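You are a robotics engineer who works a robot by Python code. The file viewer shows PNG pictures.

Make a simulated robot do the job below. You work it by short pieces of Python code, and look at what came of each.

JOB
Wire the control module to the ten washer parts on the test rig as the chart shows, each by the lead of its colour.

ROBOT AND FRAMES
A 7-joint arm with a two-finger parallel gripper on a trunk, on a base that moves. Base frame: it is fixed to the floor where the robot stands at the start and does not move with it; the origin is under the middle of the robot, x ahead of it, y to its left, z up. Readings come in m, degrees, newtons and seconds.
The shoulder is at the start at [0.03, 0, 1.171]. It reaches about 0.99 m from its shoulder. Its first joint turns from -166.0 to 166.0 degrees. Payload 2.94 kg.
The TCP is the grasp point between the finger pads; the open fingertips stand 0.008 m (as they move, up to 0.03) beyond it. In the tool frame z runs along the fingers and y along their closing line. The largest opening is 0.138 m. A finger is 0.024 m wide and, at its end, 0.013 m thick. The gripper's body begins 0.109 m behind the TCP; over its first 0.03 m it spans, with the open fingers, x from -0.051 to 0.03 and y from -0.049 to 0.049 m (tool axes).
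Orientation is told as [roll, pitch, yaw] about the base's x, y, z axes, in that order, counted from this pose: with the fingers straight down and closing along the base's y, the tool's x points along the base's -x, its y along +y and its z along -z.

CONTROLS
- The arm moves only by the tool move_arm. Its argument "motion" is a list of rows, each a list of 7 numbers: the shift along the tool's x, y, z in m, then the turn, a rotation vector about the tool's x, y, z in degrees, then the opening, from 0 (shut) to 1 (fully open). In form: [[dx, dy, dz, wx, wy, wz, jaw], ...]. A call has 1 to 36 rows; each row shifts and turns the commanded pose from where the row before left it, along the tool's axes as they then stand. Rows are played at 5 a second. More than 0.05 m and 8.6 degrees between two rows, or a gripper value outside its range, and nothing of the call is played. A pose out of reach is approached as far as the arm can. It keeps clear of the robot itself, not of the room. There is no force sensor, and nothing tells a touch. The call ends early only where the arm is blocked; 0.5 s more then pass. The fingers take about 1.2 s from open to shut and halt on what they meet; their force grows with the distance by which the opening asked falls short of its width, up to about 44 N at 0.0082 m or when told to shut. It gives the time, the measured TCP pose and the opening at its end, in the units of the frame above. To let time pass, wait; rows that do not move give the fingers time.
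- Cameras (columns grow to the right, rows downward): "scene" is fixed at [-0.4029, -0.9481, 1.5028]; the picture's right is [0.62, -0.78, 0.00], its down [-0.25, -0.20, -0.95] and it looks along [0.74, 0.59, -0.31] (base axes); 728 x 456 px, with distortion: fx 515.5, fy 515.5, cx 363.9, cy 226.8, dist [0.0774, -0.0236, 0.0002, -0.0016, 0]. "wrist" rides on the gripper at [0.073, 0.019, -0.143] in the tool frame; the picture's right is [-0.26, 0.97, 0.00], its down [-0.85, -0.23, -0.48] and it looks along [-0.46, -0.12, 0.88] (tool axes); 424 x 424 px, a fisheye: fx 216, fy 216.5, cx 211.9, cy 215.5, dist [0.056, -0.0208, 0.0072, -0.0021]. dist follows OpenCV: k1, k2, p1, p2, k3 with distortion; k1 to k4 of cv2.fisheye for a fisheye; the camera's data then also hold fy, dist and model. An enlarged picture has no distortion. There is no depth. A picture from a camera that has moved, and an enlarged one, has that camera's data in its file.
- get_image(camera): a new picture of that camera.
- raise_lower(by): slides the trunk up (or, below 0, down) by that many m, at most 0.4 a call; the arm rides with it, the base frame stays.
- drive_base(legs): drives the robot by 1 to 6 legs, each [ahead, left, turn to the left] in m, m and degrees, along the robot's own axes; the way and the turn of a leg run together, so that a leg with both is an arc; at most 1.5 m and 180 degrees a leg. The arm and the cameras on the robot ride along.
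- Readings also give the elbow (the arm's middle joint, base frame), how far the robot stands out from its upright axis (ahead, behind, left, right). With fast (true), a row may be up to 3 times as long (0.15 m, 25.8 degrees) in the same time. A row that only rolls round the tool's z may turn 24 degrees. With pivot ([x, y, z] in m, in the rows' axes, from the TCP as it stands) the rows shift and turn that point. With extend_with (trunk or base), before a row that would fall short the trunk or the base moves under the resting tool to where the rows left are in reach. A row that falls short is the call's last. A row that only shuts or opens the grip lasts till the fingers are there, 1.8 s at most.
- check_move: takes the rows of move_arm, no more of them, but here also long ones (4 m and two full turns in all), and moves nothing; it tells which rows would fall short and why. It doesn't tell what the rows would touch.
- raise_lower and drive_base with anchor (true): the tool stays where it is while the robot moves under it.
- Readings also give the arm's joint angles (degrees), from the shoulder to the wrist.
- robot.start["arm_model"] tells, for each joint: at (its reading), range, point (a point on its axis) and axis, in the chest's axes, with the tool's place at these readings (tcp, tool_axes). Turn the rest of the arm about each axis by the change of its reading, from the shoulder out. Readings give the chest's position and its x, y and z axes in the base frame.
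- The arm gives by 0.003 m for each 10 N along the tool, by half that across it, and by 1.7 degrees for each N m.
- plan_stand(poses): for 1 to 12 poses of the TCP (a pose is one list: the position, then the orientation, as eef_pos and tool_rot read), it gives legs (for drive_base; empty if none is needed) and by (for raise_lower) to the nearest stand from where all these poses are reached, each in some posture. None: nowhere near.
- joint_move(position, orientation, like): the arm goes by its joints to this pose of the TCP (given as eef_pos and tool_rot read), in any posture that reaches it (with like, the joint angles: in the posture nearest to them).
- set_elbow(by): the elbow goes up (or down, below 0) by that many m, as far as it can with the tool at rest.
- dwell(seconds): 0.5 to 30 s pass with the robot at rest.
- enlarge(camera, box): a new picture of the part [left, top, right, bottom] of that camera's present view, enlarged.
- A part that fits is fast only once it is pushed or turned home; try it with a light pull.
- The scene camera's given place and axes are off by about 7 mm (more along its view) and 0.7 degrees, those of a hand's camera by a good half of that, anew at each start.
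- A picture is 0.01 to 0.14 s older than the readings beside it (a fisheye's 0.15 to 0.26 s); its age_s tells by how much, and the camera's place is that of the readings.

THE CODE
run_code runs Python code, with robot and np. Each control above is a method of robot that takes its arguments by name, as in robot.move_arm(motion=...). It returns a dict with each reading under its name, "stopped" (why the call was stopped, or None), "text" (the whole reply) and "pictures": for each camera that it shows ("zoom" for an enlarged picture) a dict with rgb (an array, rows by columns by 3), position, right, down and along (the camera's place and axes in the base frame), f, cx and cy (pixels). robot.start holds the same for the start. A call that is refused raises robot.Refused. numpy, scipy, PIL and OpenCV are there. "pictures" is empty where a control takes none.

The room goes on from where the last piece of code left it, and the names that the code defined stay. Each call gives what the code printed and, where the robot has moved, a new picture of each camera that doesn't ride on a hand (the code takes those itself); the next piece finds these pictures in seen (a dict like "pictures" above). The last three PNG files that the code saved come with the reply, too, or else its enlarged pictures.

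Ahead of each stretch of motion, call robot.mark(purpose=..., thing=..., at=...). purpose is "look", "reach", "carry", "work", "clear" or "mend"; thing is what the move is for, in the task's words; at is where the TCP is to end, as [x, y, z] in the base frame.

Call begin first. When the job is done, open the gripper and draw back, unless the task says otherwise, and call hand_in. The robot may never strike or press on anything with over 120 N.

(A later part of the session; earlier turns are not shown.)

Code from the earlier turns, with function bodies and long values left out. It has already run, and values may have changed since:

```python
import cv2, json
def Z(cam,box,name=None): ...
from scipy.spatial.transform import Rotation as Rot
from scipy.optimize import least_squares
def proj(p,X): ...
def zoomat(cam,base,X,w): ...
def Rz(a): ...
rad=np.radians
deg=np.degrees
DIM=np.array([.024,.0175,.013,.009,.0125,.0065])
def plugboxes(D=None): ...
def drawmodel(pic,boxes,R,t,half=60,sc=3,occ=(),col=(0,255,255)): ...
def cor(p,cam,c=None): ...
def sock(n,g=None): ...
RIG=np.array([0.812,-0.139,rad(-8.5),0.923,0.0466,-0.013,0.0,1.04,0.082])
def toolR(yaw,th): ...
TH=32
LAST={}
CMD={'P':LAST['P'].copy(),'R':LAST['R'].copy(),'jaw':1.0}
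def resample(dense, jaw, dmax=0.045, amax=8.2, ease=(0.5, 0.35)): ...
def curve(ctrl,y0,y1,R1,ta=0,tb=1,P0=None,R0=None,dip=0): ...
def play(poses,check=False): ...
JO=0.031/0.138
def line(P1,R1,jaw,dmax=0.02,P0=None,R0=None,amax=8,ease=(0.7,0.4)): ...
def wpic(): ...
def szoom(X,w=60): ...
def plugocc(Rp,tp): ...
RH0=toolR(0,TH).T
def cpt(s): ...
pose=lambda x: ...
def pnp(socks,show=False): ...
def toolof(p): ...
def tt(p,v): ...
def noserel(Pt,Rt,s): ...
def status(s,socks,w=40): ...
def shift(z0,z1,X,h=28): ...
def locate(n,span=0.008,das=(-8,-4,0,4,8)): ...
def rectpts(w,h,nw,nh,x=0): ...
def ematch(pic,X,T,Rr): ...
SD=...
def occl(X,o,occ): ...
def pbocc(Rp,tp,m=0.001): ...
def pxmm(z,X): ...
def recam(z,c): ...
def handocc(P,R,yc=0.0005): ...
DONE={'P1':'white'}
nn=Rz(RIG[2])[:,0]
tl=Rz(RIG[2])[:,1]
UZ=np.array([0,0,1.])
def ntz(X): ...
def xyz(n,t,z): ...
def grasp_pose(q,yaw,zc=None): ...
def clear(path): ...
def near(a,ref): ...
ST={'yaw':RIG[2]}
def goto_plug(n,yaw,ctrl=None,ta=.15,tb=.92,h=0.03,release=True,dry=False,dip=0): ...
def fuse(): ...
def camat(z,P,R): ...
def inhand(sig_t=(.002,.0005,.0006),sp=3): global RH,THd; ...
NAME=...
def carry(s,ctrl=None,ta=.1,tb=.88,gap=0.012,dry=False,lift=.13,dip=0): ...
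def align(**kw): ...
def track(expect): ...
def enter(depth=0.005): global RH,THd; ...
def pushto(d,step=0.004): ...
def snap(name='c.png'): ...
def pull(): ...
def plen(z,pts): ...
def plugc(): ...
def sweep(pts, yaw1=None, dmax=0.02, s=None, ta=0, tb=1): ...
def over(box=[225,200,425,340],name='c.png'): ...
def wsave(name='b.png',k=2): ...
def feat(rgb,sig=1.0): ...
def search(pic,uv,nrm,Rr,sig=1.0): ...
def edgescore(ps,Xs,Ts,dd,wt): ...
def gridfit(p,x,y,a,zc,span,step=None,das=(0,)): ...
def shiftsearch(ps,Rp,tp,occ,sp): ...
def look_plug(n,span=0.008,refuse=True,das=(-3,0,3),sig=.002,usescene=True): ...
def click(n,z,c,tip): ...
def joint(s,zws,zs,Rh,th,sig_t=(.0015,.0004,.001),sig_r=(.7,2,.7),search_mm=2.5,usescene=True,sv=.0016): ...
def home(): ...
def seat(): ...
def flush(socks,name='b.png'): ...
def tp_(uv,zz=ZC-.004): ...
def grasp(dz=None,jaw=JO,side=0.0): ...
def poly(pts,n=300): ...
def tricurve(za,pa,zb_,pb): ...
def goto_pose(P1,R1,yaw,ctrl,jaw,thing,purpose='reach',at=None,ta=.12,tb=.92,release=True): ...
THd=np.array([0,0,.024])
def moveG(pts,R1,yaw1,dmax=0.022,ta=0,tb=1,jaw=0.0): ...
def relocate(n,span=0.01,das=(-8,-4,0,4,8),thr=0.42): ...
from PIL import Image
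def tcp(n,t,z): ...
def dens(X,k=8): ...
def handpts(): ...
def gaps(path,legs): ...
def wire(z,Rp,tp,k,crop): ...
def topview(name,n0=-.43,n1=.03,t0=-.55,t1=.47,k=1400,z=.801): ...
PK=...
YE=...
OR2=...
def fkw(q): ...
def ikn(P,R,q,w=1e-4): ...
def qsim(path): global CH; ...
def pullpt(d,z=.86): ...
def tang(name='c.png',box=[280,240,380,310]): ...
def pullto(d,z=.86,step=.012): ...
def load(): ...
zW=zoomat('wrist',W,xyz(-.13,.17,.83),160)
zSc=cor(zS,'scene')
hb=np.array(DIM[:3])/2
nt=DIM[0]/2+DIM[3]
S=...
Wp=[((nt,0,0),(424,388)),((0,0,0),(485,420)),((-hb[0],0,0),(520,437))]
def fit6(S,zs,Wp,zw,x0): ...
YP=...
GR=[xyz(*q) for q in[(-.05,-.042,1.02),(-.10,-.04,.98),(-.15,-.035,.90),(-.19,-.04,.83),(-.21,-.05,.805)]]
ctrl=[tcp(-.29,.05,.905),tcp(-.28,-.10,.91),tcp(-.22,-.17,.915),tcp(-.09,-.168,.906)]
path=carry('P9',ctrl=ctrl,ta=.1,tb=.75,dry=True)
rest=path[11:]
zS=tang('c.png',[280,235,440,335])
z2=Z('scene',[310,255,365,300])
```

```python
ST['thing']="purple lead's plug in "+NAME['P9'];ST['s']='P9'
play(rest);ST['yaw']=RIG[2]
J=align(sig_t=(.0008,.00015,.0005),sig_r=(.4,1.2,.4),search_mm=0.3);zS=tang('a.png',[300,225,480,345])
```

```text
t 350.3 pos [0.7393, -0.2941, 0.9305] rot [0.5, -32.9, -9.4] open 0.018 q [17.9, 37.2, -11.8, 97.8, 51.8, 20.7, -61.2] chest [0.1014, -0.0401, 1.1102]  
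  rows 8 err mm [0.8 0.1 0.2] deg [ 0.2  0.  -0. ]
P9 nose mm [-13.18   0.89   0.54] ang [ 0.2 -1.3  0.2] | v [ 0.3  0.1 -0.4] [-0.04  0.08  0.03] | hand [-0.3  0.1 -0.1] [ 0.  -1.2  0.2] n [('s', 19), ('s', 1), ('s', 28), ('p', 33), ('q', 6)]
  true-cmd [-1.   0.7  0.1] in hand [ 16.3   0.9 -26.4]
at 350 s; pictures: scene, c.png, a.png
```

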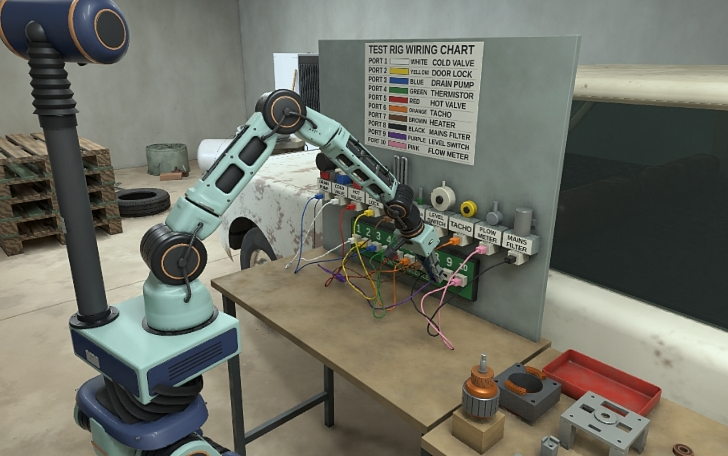

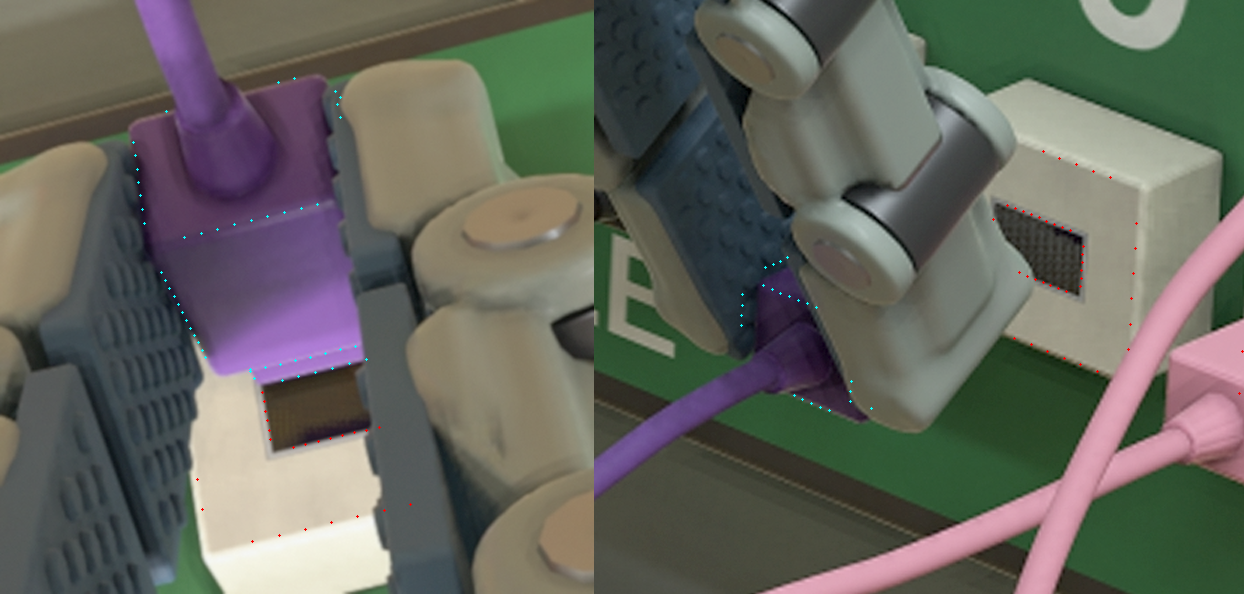

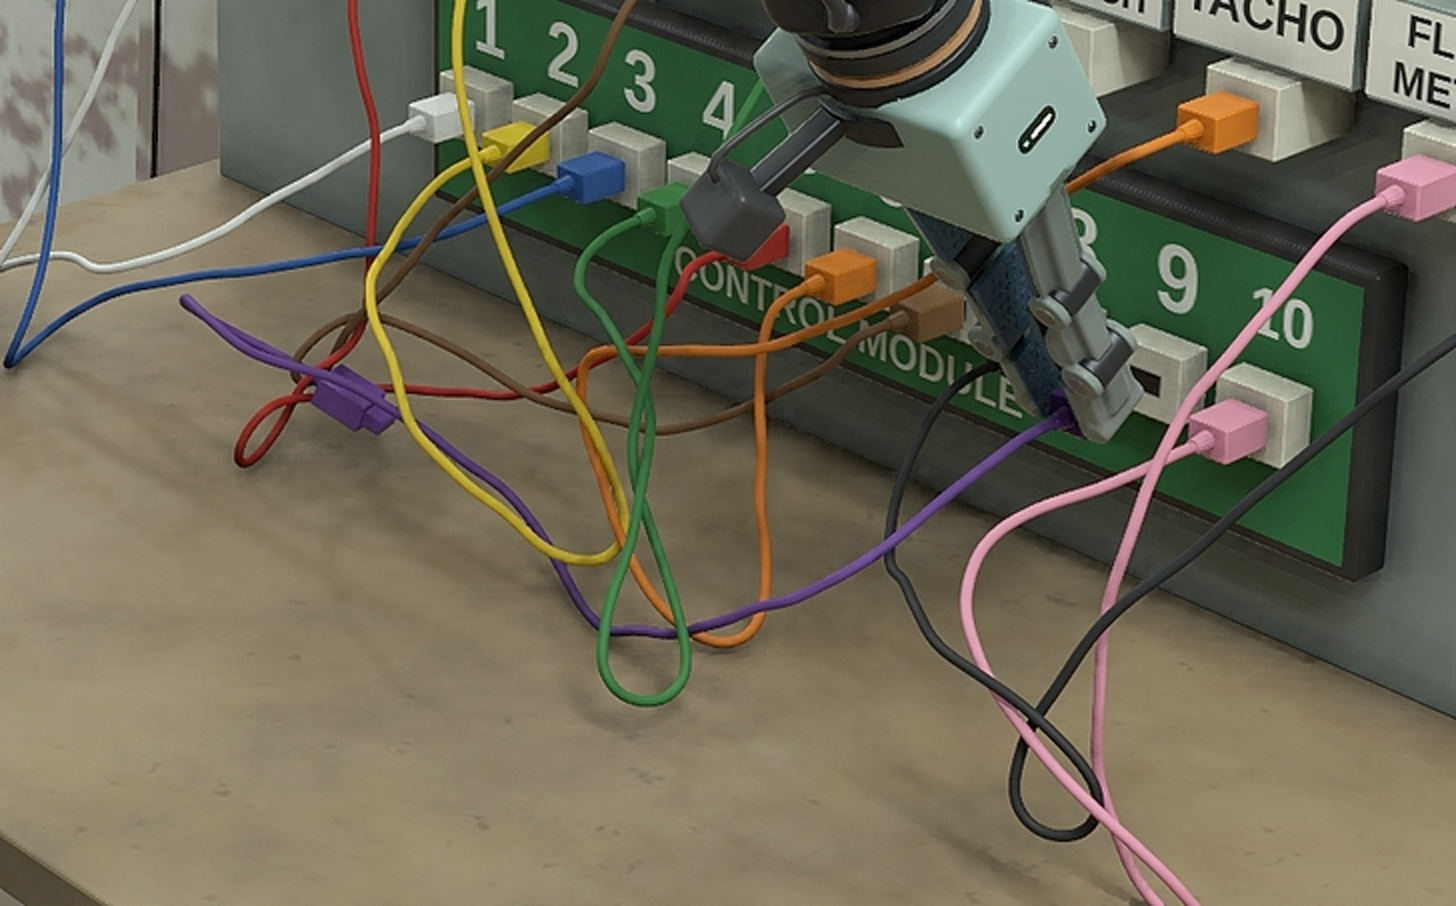

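```python
v=RH0.T@THd;v[1]=0.0003;THd=RH0@v
J=align(sig_t=(.001,.0002,.0007),sig_r=(.4,1.2,.4),search_mm=0.3)
```

```text
P9 nose mm [-12.62   0.35   0.25] ang [ 0.3 -1.6 -0.1] | v [ 0.3  0.1 -0.3] [-0.06  0.09  0.04] | hand [ 0.3  0.2 -0.5] [ 0.1 -1.4 -0. ] n [('s', 19), ('s', 2), ('s', 28), ('p', 34), ('q', 6)]
  true-cmd [-0.9  0.7  0.1] in hand [ 16.9   0.5 -26.8]
at 350 s; pictures: c.png
```

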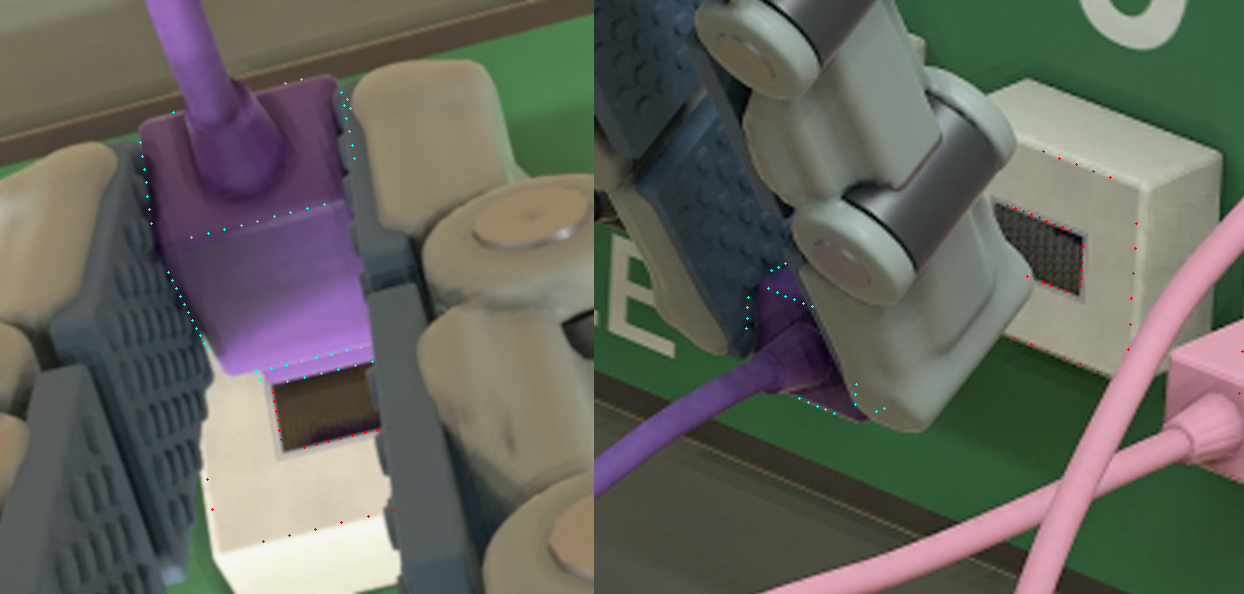

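```python
J['e']=np.array([-.0124,.0006,.0002])
print(seat());W=wpic();wsave('a.png');zS=tang('c.png',[300,245,380,305])
```

```text
t 351.7 pos [0.7533, -0.296, 0.9309] rot [0.2, -32.2, -9.3] open 0.018 q [15.4, 39.5, -14.7, 93.6, 49.3, 23.1, -56.9] chest [0.1004, -0.0397, 1.1111]  
  rows 5 err mm [-2.7  1.6  0.3] deg [ 0.2 -0.  -0.2]
  depth 2.3 mm, height 1.3 mm (match 0.99), commanded 5.0
t 352.5 pos [0.7595, -0.2957, 0.9313] rot [0.2, -31.9, -9.3] open 0.018 q [13.3, 41.0, -17.8, 91.6, 50.3, 25.3, -56.4] chest [0.1005, -0.0387, 1.1112]  
  rows 3 err mm [-6.3  3.5  0.7] deg [ 0.2  0.3 -0.2]
  depth 8.7 mm, height 1.6 mm (match 0.99), commanded 15.0
t 353.4 pos [0.7591, -0.2954, 0.9308] rot [0.0, -32.7, -9.2] open 0.018 q [14.3, 40.1, -16.2, 93.1, 51.6, 23.5, -58.4] chest [0.1022, -0.0403, 1.1115]  
  rows 2 err mm [2.1 2.4 0.2] deg [-0.1 -0.5 -0.2]
  depth 7.9 mm, height 1.1 mm (match 0.99), commanded 6.0
  holds
True
at 353 s; pictures: scene, b.png, a.png, c.png
```

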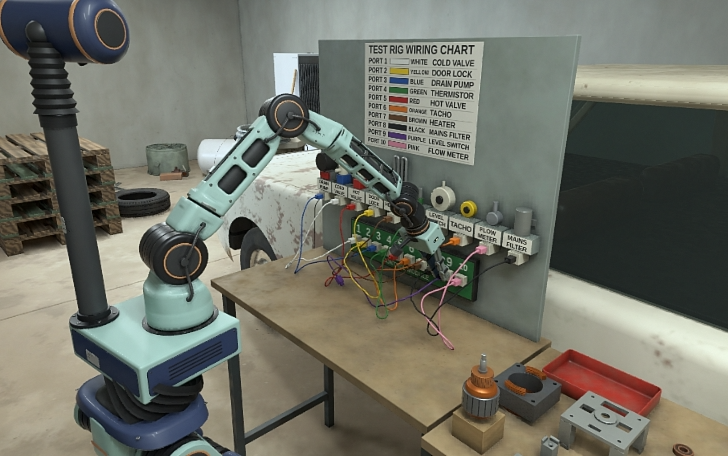

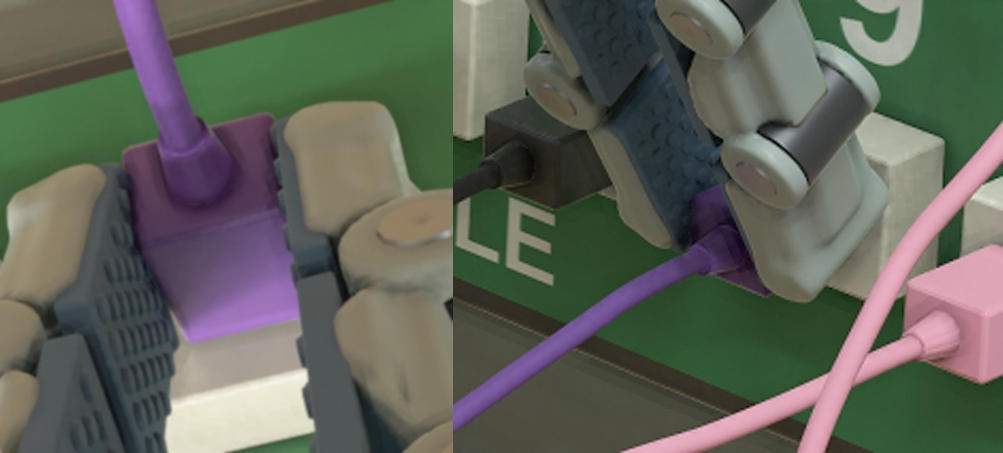

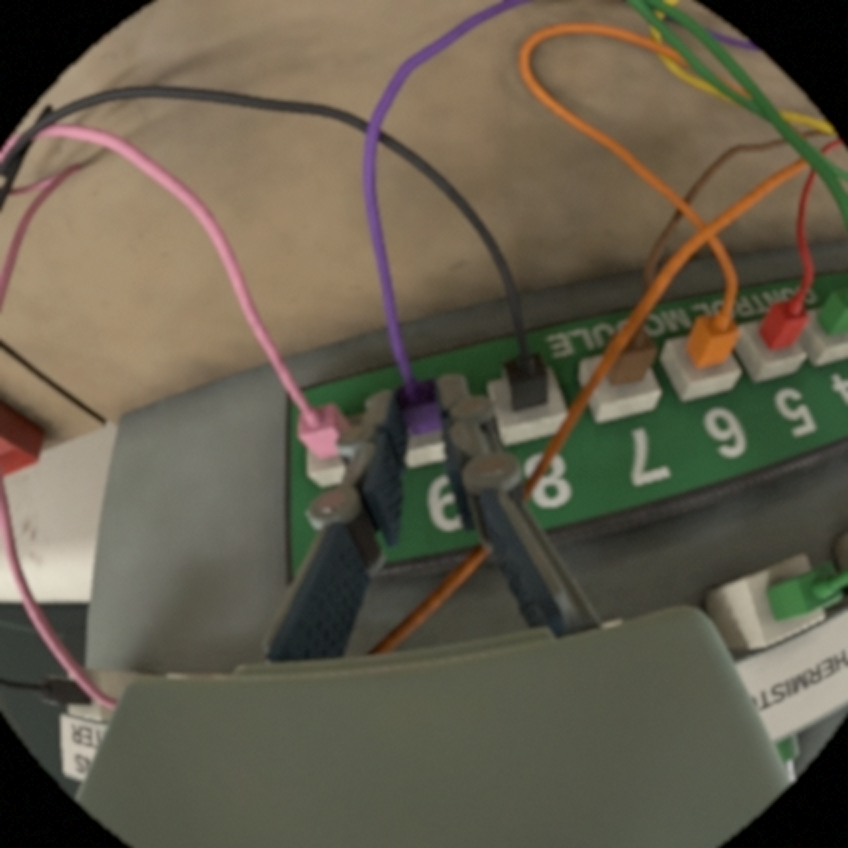

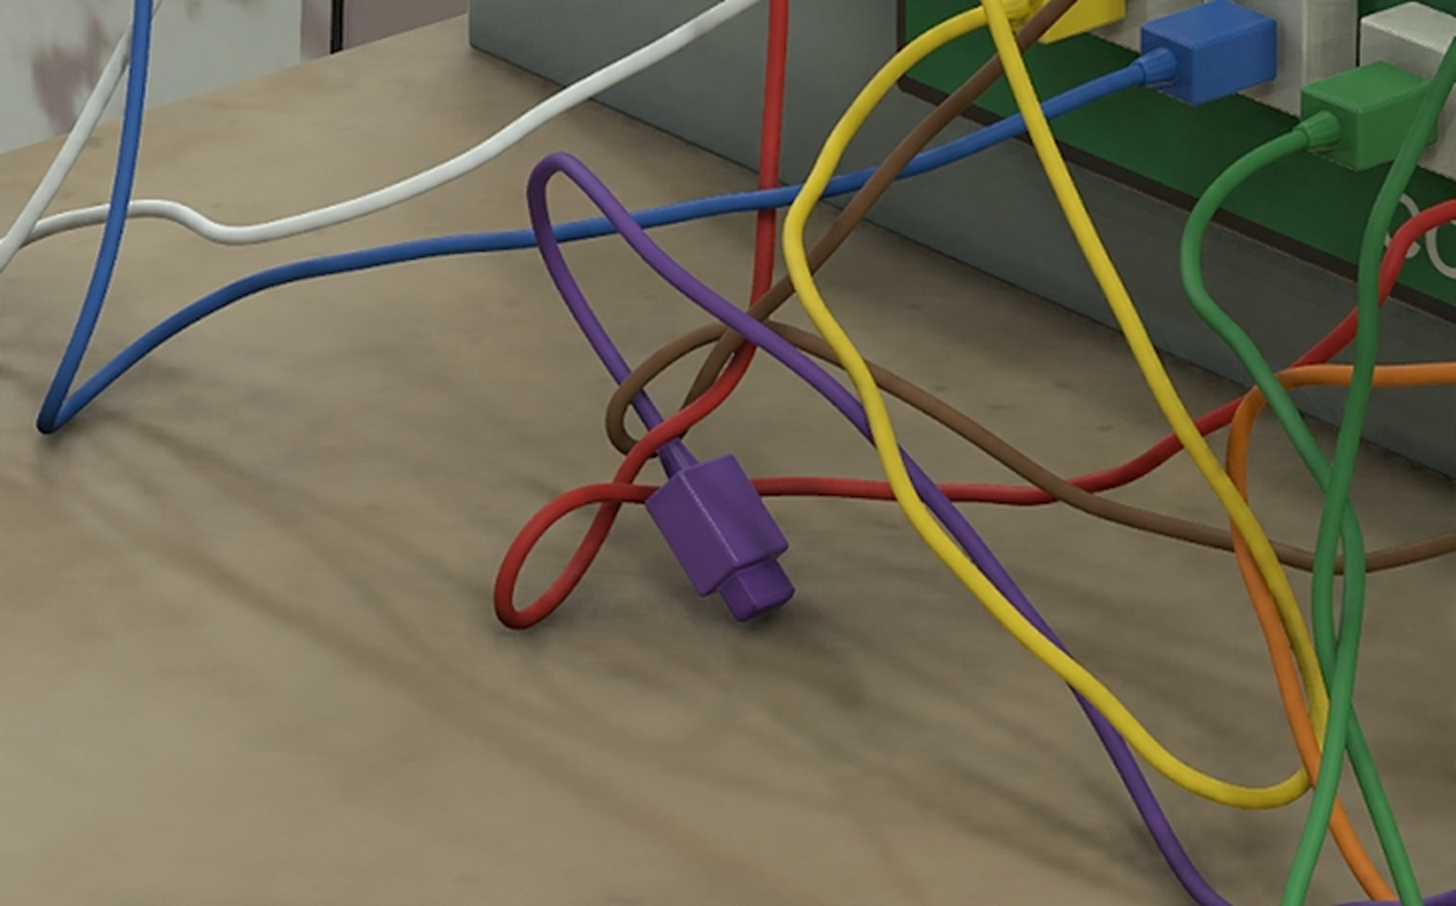

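```python
R7=toolR(RIG[2],TH);c7=sock('P7')-nn*(DIM[0]/2+.002);P7g=c7-Rz(RIG[2])@np.array([.018,.0003,-.0265]);P7h=P7g-R7[:,2]*.026
ctrl=[tcp(-.042,-.165,.936),tcp(-.045,-.075,.936)]
goto_pose(P7h,R7,RIG[2],ctrl,JO,"brown lead's plug in "+NAME['P7'],purpose='mend',at=P7g)
W=camat(fuse(),CMD['P'],CMD['R']);z=camat(zoomat('wrist',W,c7,80),CMD['P'],CMD['R'])
q,sc=gridfit(z,c7[0],c7[1],RIG[2],c7[2],0.006,das=(-4,-2,0,2,4));print('wrist - model mm',np.round(Rz(-RIG[2])[:2,:2]@(q[:2]-c7[:2])*1e3,1),round(deg(q[2]-RIG[2]),1),sc)
im=cv2.resize(drawmodel(z,plugboxes(),Rz(q[2]),np.r_[q[:2],c7[2]],150,2),(560,560));Image.fromarray(np.hstack([im,cv2.resize(W['rgb'],(560,560))])).save('c.png')
Image.fromarray(szoom(c7,70)['rgb']).save('a.png');flush(['P9'],'b.png')
```

```text
8 rows
max n, min z {'wrist': (np.float64(-0.116), np.float64(1.101)), 'body': (np.float64(-0.035), np.float64(0.994)), 'cam': (np.float64(-0.155), np.float64(0.99)), 'tip': (np.float64(0.005), np.float64(0.889))}
check: every row is in reach
t 354.7 pos [0.746, -0.295, 0.9496] rot [0.5, -32.5, -9.5] open 0.0309 q [13.7, 36.9, -17.3, 95.4, 50.2, 24.9, -57.4] chest [0.1018, -0.0403, 1.1115]  
  rows 3 err mm [0.6 0.9 0.4] deg [ 0.4 -0.4 -0.2]
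t 356.1 pos [0.7577, -0.1979, 0.9525] rot [0.1, -32.1, -9.3] open 0.0309 q [-0.4, 34.2, -21.2, 100.2, 45.6, 20.2, -44.3] chest [0.1018, -0.0403, 1.1115]  
  rows 5 err mm [-0.3  1.6 -0.3] deg [ 0.1 -0.1  0. ]
fuse: cmd [ 0.  -0.5 -0.3] read [-0.3  1.1 -0.6] pic [ 0.3 -0.5  0.9]
wrist - model mm [1.9 1.6] -5.5 0.7510021727410799
P9 purple n offset mm [-0.13 -0.01 -0.44]
at 357 s; pictures: scene, c.png, a.png, b.png
```

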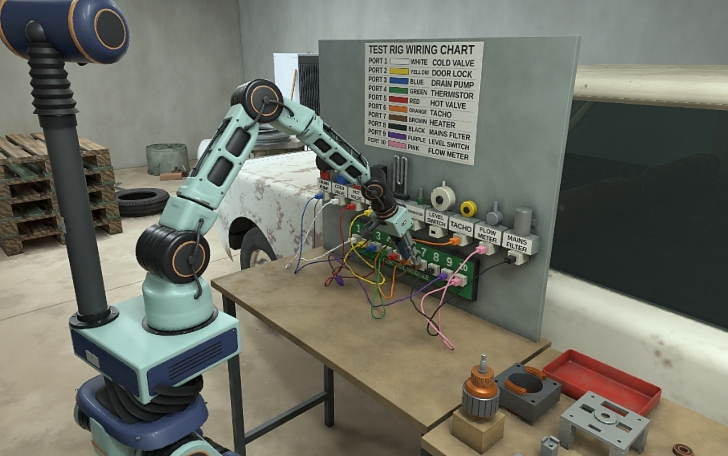

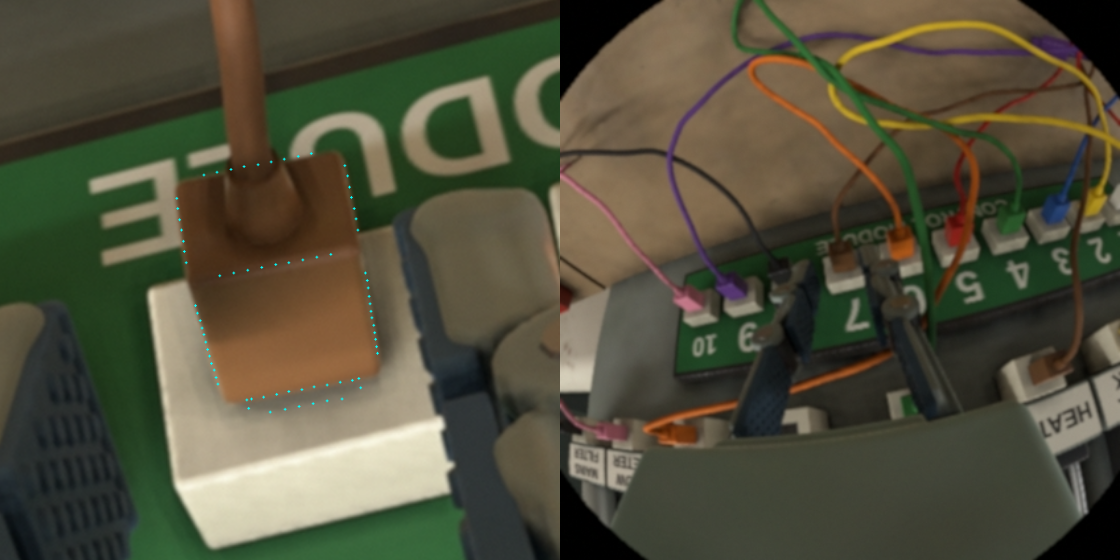

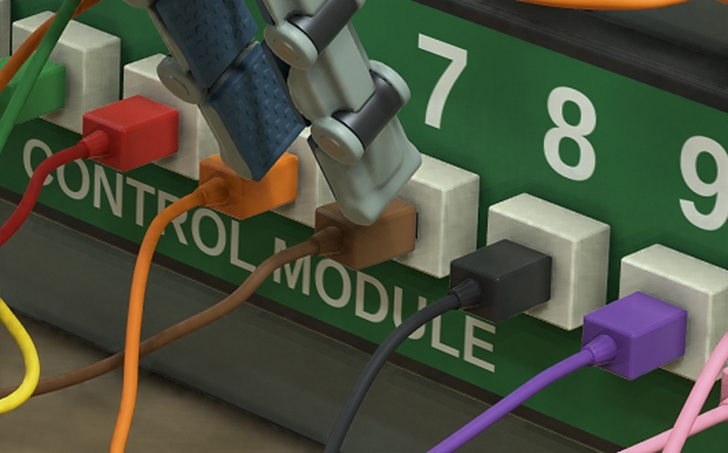

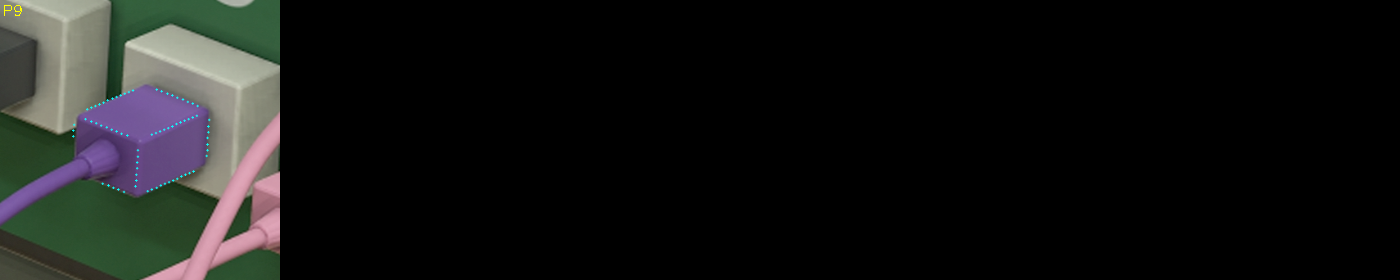

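```python
def sockoff(s,names):
    W=camat(robot.get_image(camera='wrist')['pictures']['wrist'],CMD['P'],CMD['R']);z=camat(zoomat('wrist',W,sock(s),130),CMD['P'],CMD['R']);Rr_=Rz(RIG[2])
    X=[];T=[];oc=handocc(CMD['P'],CMD['R'],*([] if True else []))[:0]
    for n in names:
        P,Tn=rectpts(*SD[0:2],12,10);X.append(sock(n)+P@Rr_.T);T.append(Tn@Rr_.T);oc+=pbocc(Rr_,sock(n)-nn*.0125,.002)+plugocc(Rr_,sock(n)-nn*.0125)
    X=np.vstack(X);T=np.vstack(T);v=occl(X,z['position'],oc);X,T=X[v],T[v];d=np.zeros(3)
    for Rr in(9,5,3):
        Xm,tg,nr,w,ok=ematch(z,X+Rr_@d,T,Rr);Xm=Xm-Rr_@d
        f=lambda d:np.r_[np.sign(r_:=((proj(z,Xm+Rr_@d)-tg)*nr).sum(1)*w)*np.sqrt(np.log1p(r_*r_)),d/.002]
        d=least_squares(f,d,x_scale=1e-3).x
    im=cv2.resize(z['rgb'],None,fx=2,fy=2,interpolation=cv2.INTER_CUBIC)
    for u in proj(z,X+Rr_@d): cv2.circle(im,tuple(np.round((u+.5)*2-.5).astype(int)),2,(255,0,0),-1)
    Image.fromarray(im).save('c.png');print('socket seen - model mm',np.round(d*1e3,1),len(Xm));return d
d7=sockoff('P7',['P7'])
```

```text
socket seen - model mm [ 1.9 -1.1 -1.2] 32
at 357 s; pictures: c.png
```

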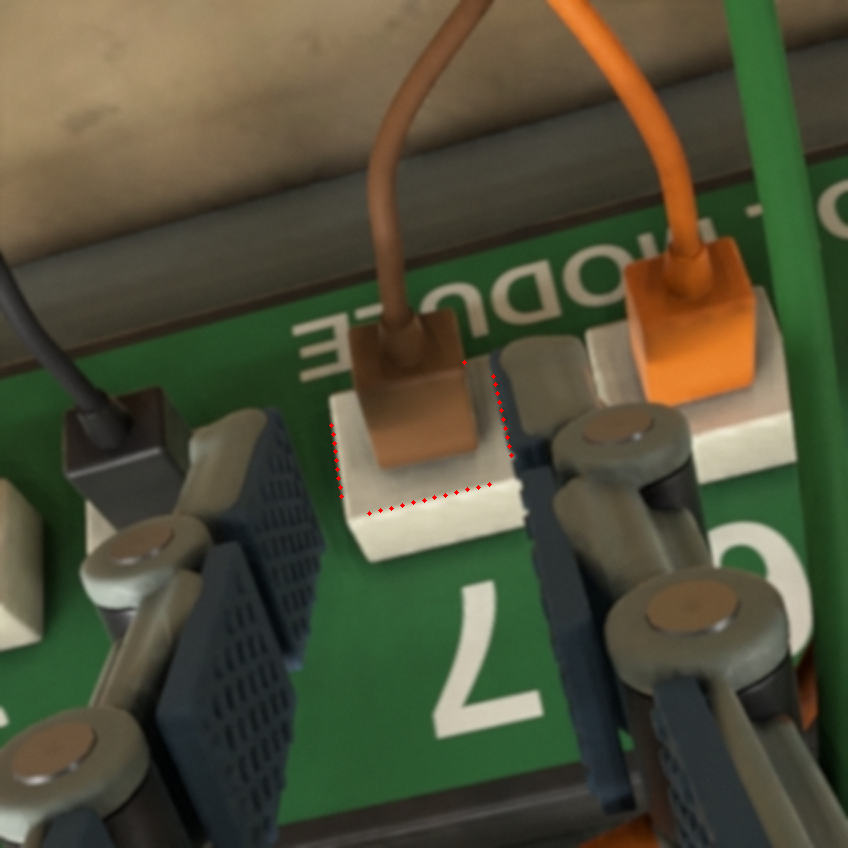

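```python
def reseat(s,dt,dn=0.0,dz=0.0):
    c=sock(s)-nn*(DIM[0]/2+.0005)+tl*dt+nn*dn+UZ*dz;Pg=c-Rz(RIG[2])@np.array([.018,.0003,-.0265]);R=toolR(RIG[2],TH)
    robot.mark(purpose="mend",thing=DONE[s]+" lead's plug, pressed home again in "+NAME[s],at=(Pg+nn*.001).tolist())
    play(line(Pg,R,JO,0.012,ease=(.9,.45))+[(Pg,R,0.0)]);e0=(LAST['P']-Pg)@nn;print('  opening',LAST['opening'],'n',round(e0*1e3,1))
    assert .0155<LAST['opening']<.021
    play(line(Pg+nn*.007,R,0.0,.004,ease=(1,.7)));print('  pushed n',round((LAST['P']-Pg)@nn*1e3,1));a=szoom(c,35)['rgb']
    play(line(Pg-nn*.002,R,0.0,.006,ease=(1,.7)));print('  pulled n',round((LAST['P']-Pg)@nn*1e3,1));b=szoom(c,35)['rgb']
    ST['thing']=DONE[s]+" lead's plug in "+NAME[s]
    w=zoomat('wrist',wpic(),c,55)['rgb'];Image.fromarray(np.hstack([cv2.resize(w,(453,453)),a[:,120:620],b[:,120:620]])).save('b.png')
reseat('P7',-0.0006,dn=.0008,dz=-.0005)
zS=tang('c.png',[300,245,380,305])
```

```text
t 358.4 pos [0.773, -0.203, 0.9303] rot [0.1, -32.2, -9.1] open 0.018 q [1.9, 38.1, -18.6, 97.3, 47.1, 19.0, -45.7] chest [0.1017, -0.0402, 1.1115]  
  rows 4 err mm [-0.8 -0.3  0. ] deg [ 0.1 -0.2  0.2]
  opening 0.018 n -0.7
t 359.0 pos [0.7762, -0.2018, 0.931] rot [0.4, -31.6, -9.3] open 0.018 q [1.1, 38.8, -19.8, 96.0, 46.2, 20.5, -44.2] chest [0.0998, -0.0396, 1.1117]  
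  rows 2 err mm [-4.5  2.   0.7] deg [0.4 0.3 0.2]
  pushed n 2.2
t 359.7 pos [0.7758, -0.2017, 0.9305] rot [0.2, -32.5, -9.3] open 0.018 q [2.2, 38.0, -18.1, 97.4, 47.1, 18.6, -45.9] chest [0.1016, -0.0407, 1.1114]  
  rows 2 err mm [4.  0.7 0.2] deg [ 0.1 -0.5  0.1]
  pulled n 1.8
at 360 s; pictures: scene, b.png, c.png
```

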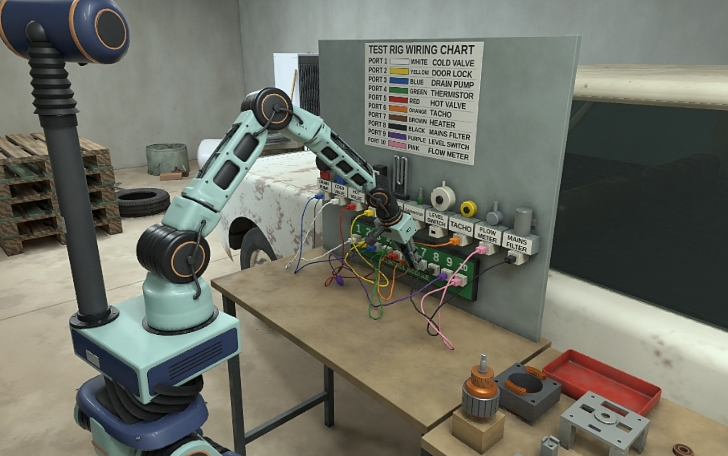

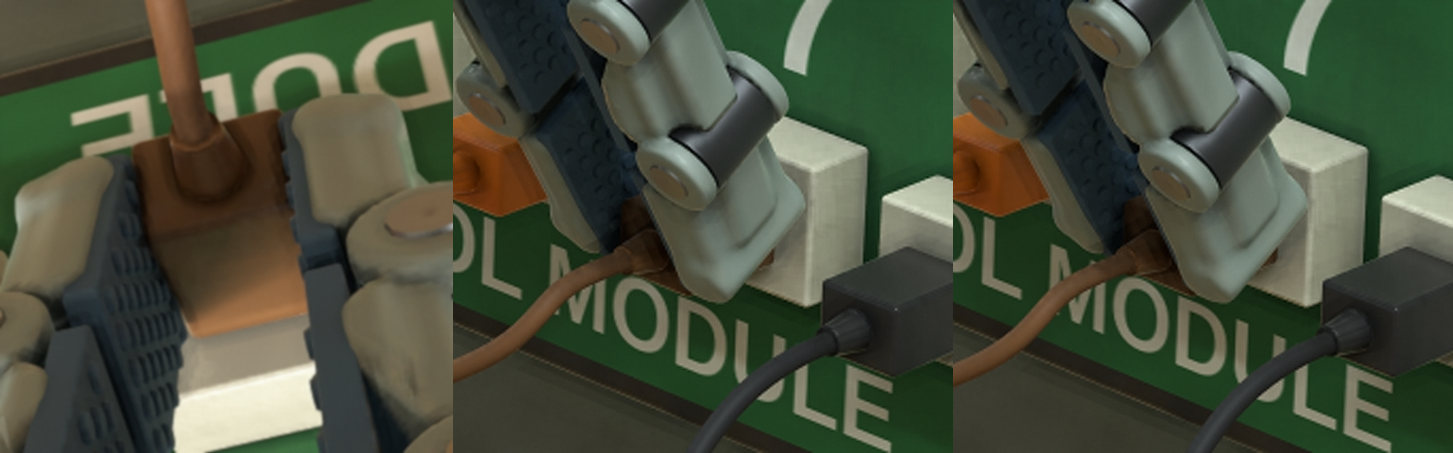

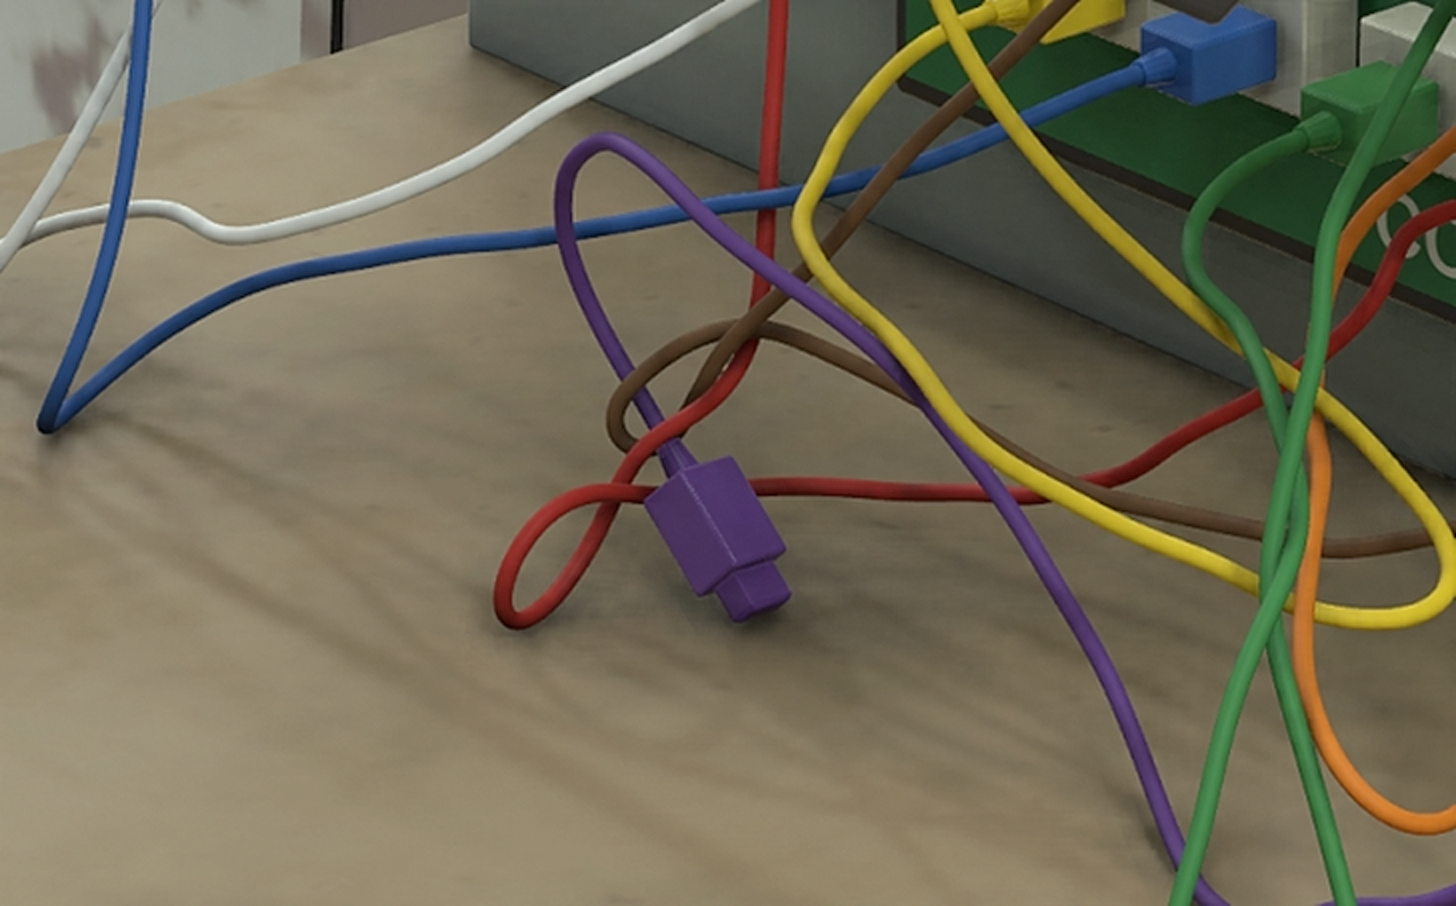

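```python
zSc=cor(zS,'scene');hn=np.array([DIM[4],DIM[5]])/2
S=[((-hb[0],hb[1],hb[2]),(733,456)),((-hb[0],-hb[1],hb[2]),(676,478)),((-hb[0],-hb[1],-hb[2]),(645,503)),((hb[0],hb[1],hb[2]),(788,541)),((hb[0],-hb[1],hb[2]),(731,568)),((hb[0],-hb[1],-hb[2]),(698,596)),((nt,hn[0],hn[1]),(792,592)),((nt,-hn[0],hn[1]),(752,612)),((nt,-hn[0],-hn[1]),(736,624))]
def fit1(S,zs,x0,touch=True):
    def f(x):
        R=Rz(RIG[2])@Rot.from_euler('ZYX',x[3:]).as_matrix();c=xyz(*x[:3]);X=np.array([a for a,b in S])@R.T+c
        low=min((R@[nt,a*hn[0],b*hn[1]]+c)[2] for a in(-1,1) for b in(-1,1))
        return np.r_[(proj(zs,X)-np.array([b for a,b in S])/2).ravel(),(low-.7995)/(.0005 if touch else .02)]
    s=least_squares(f,x0,x_scale=[1e-3]*3+[.02]*3);print(np.round(s.x[:3],4),'yaw,pitch,roll',np.round(deg(s.x[3:]),1),'res',np.round(s.fun,1));return s.x
x2=fit1(S,zSc,[-.13,.16,.82,rad(-90),.6,0]);R2_=Rot.from_euler('ZYX',x2[3:]).as_matrix();print(np.round(R2_.T,2))
```

```text
[-0.12    0.1535  0.8161] yaw,pitch,roll [-85.9  43.9  -3.5] res [-0.1 -2.5 -1.  -2.3 -1.6  0.1  1.   2.8  0.2  0.9  0.4  1.6  1.4  0.3 -0.1 -1.1 -0.  -0.  -0.3]
[[ 0.05 -0.72 -0.69]
 [ 0.99  0.11 -0.04]
 [ 0.11 -0.69  0.72]]
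at 360 s; pictures: none, as the robot has not moved
```

```python
Pv=xyz(-.245,.135,.905);Rv=toolR(RIG[2],45 if TH>3 else rad(45));print(TH)
ctrl=[tcp(-.13,-.085,.93),tcp(-.27,-.10,.925),tcp(-.25,.03,.91)]
P0,R0=CMD['P'],CMD['R'];Pr=P0-R0[:,2]*.022
dense=curve(ctrl+[Pv],RIG[2],RIG[2],Rv,.6,1.0,P0=Pr);path=[(P0,R0,JO),(Pr,R0,JO)]+resample(dense,JO,0.035,8.2,ease=(.7,.35));qsim(path);gaps(path[::2],{'green':GR,'yellow':YE,'yP2':YP})
```

```text
32
[  2.  38. -19.  98.  47.  19. -45.]
[  4.  27. -16. 112.  48.  15. -51.]
[ 18.  15.   1. 131.  58.   5. -65.]
[ 39.  12.  36. 144.  46. -13. -44.]
[ 23.  25.  42. 145.  50. -40. -35.]
[ 17.  31.  42. 142.  51. -47. -34.]
[-0.015 -0.072  0.904] {'green': 7, 'yellow': 112, 'yP2': 157}
[-0.049 -0.075  0.924] {'green': 12, 'yellow': 104, 'yP2': 152}
[-0.116 -0.078  0.926] {'green': 16, 'yellow': 80, 'yP2': 125}
[-0.181 -0.067  0.924] {'green': 36, 'yellow': 86, 'yP2': 109}
[-0.229 -0.024  0.915] {'green': 57, 'yellow': 87, 'yP2': 91}
[-0.239  0.039  0.904] {'green': 92, 'yellow': 82, 'yP2': 59}
[-0.23   0.103  0.891] {'green': 133, 'yellow': 96, 'yP2': 60}
[-0.223  0.136  0.883] {'green': 159, 'yellow': 109, 'yP2': 63}
at 360 s; pictures: none, as the robot has not moved
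```

```python
Pv=xyz(-.245,.135,.92);Rv=toolR(RIG[2],30)
ctrl=[tcp(-.13,-.085,.93),tcp(-.27,-.10,.925),tcp(-.24,.03,.91)]
goto_pose(Pv,Rv,RIG[2],ctrl,0.55,"purple lead's plug",at=xyz(-.135,.15,.84))
W=cor(fuse(),'wrist');wsave('a.png');zS=tang('c.png',[305,245,375,305])
zW=zoomat('wrist',W,xyz(-.125,.15,.85),150);Image.fromarray((255*(cv2.resize(zW['rgb'],None,fx=2.5,fy=2.5,interpolation=cv2.INTER_CUBIC)/255.)**.8).astype(np.uint8)).save('b.png')
```

```text
16 rows
max n, min z {'wrist': (np.float64(-0.116), np.float64(1.096)), 'body': (np.float64(-0.035), np.float64(0.986)), 'cam': (np.float64(-0.155), np.float64(0.985)), 'tip': (np.float64(0.004), np.float64(0.878))}
check: every row is in reach
t 361.0 pos [0.7597, -0.2003, 0.9499] rot [-0.2, -32.1, -9.0] open 0.0307 q [0.1, 34.8, -20.5, 99.8, 45.1, 19.8, -44.1] chest [0.1014, -0.0401, 1.1117]  
  rows 3 err mm [-0.6  0.2  1. ] deg [-0.2 -0.1  0.2]
t 364.1 pos [0.5953, 0.0385, 0.9215] rot [-0.2, -30.0, -9.6] open 0.0762 q [-21.5, 18.0, -5.0, 132.5, 101.7, -11.7, -78.1] chest [0.1012, -0.0401, 1.1116]  
  rows 13 err mm [0.6 1.3 1.5] deg [-0.2  0.  -0.4]
fuse: cmd [-0.3 -0.5 -0.2] read [0.3 0.8 1.3] pic [ 0.  -0.3 -1. ]
at 364 s; pictures: scene, a.png, c.png, b.png
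```

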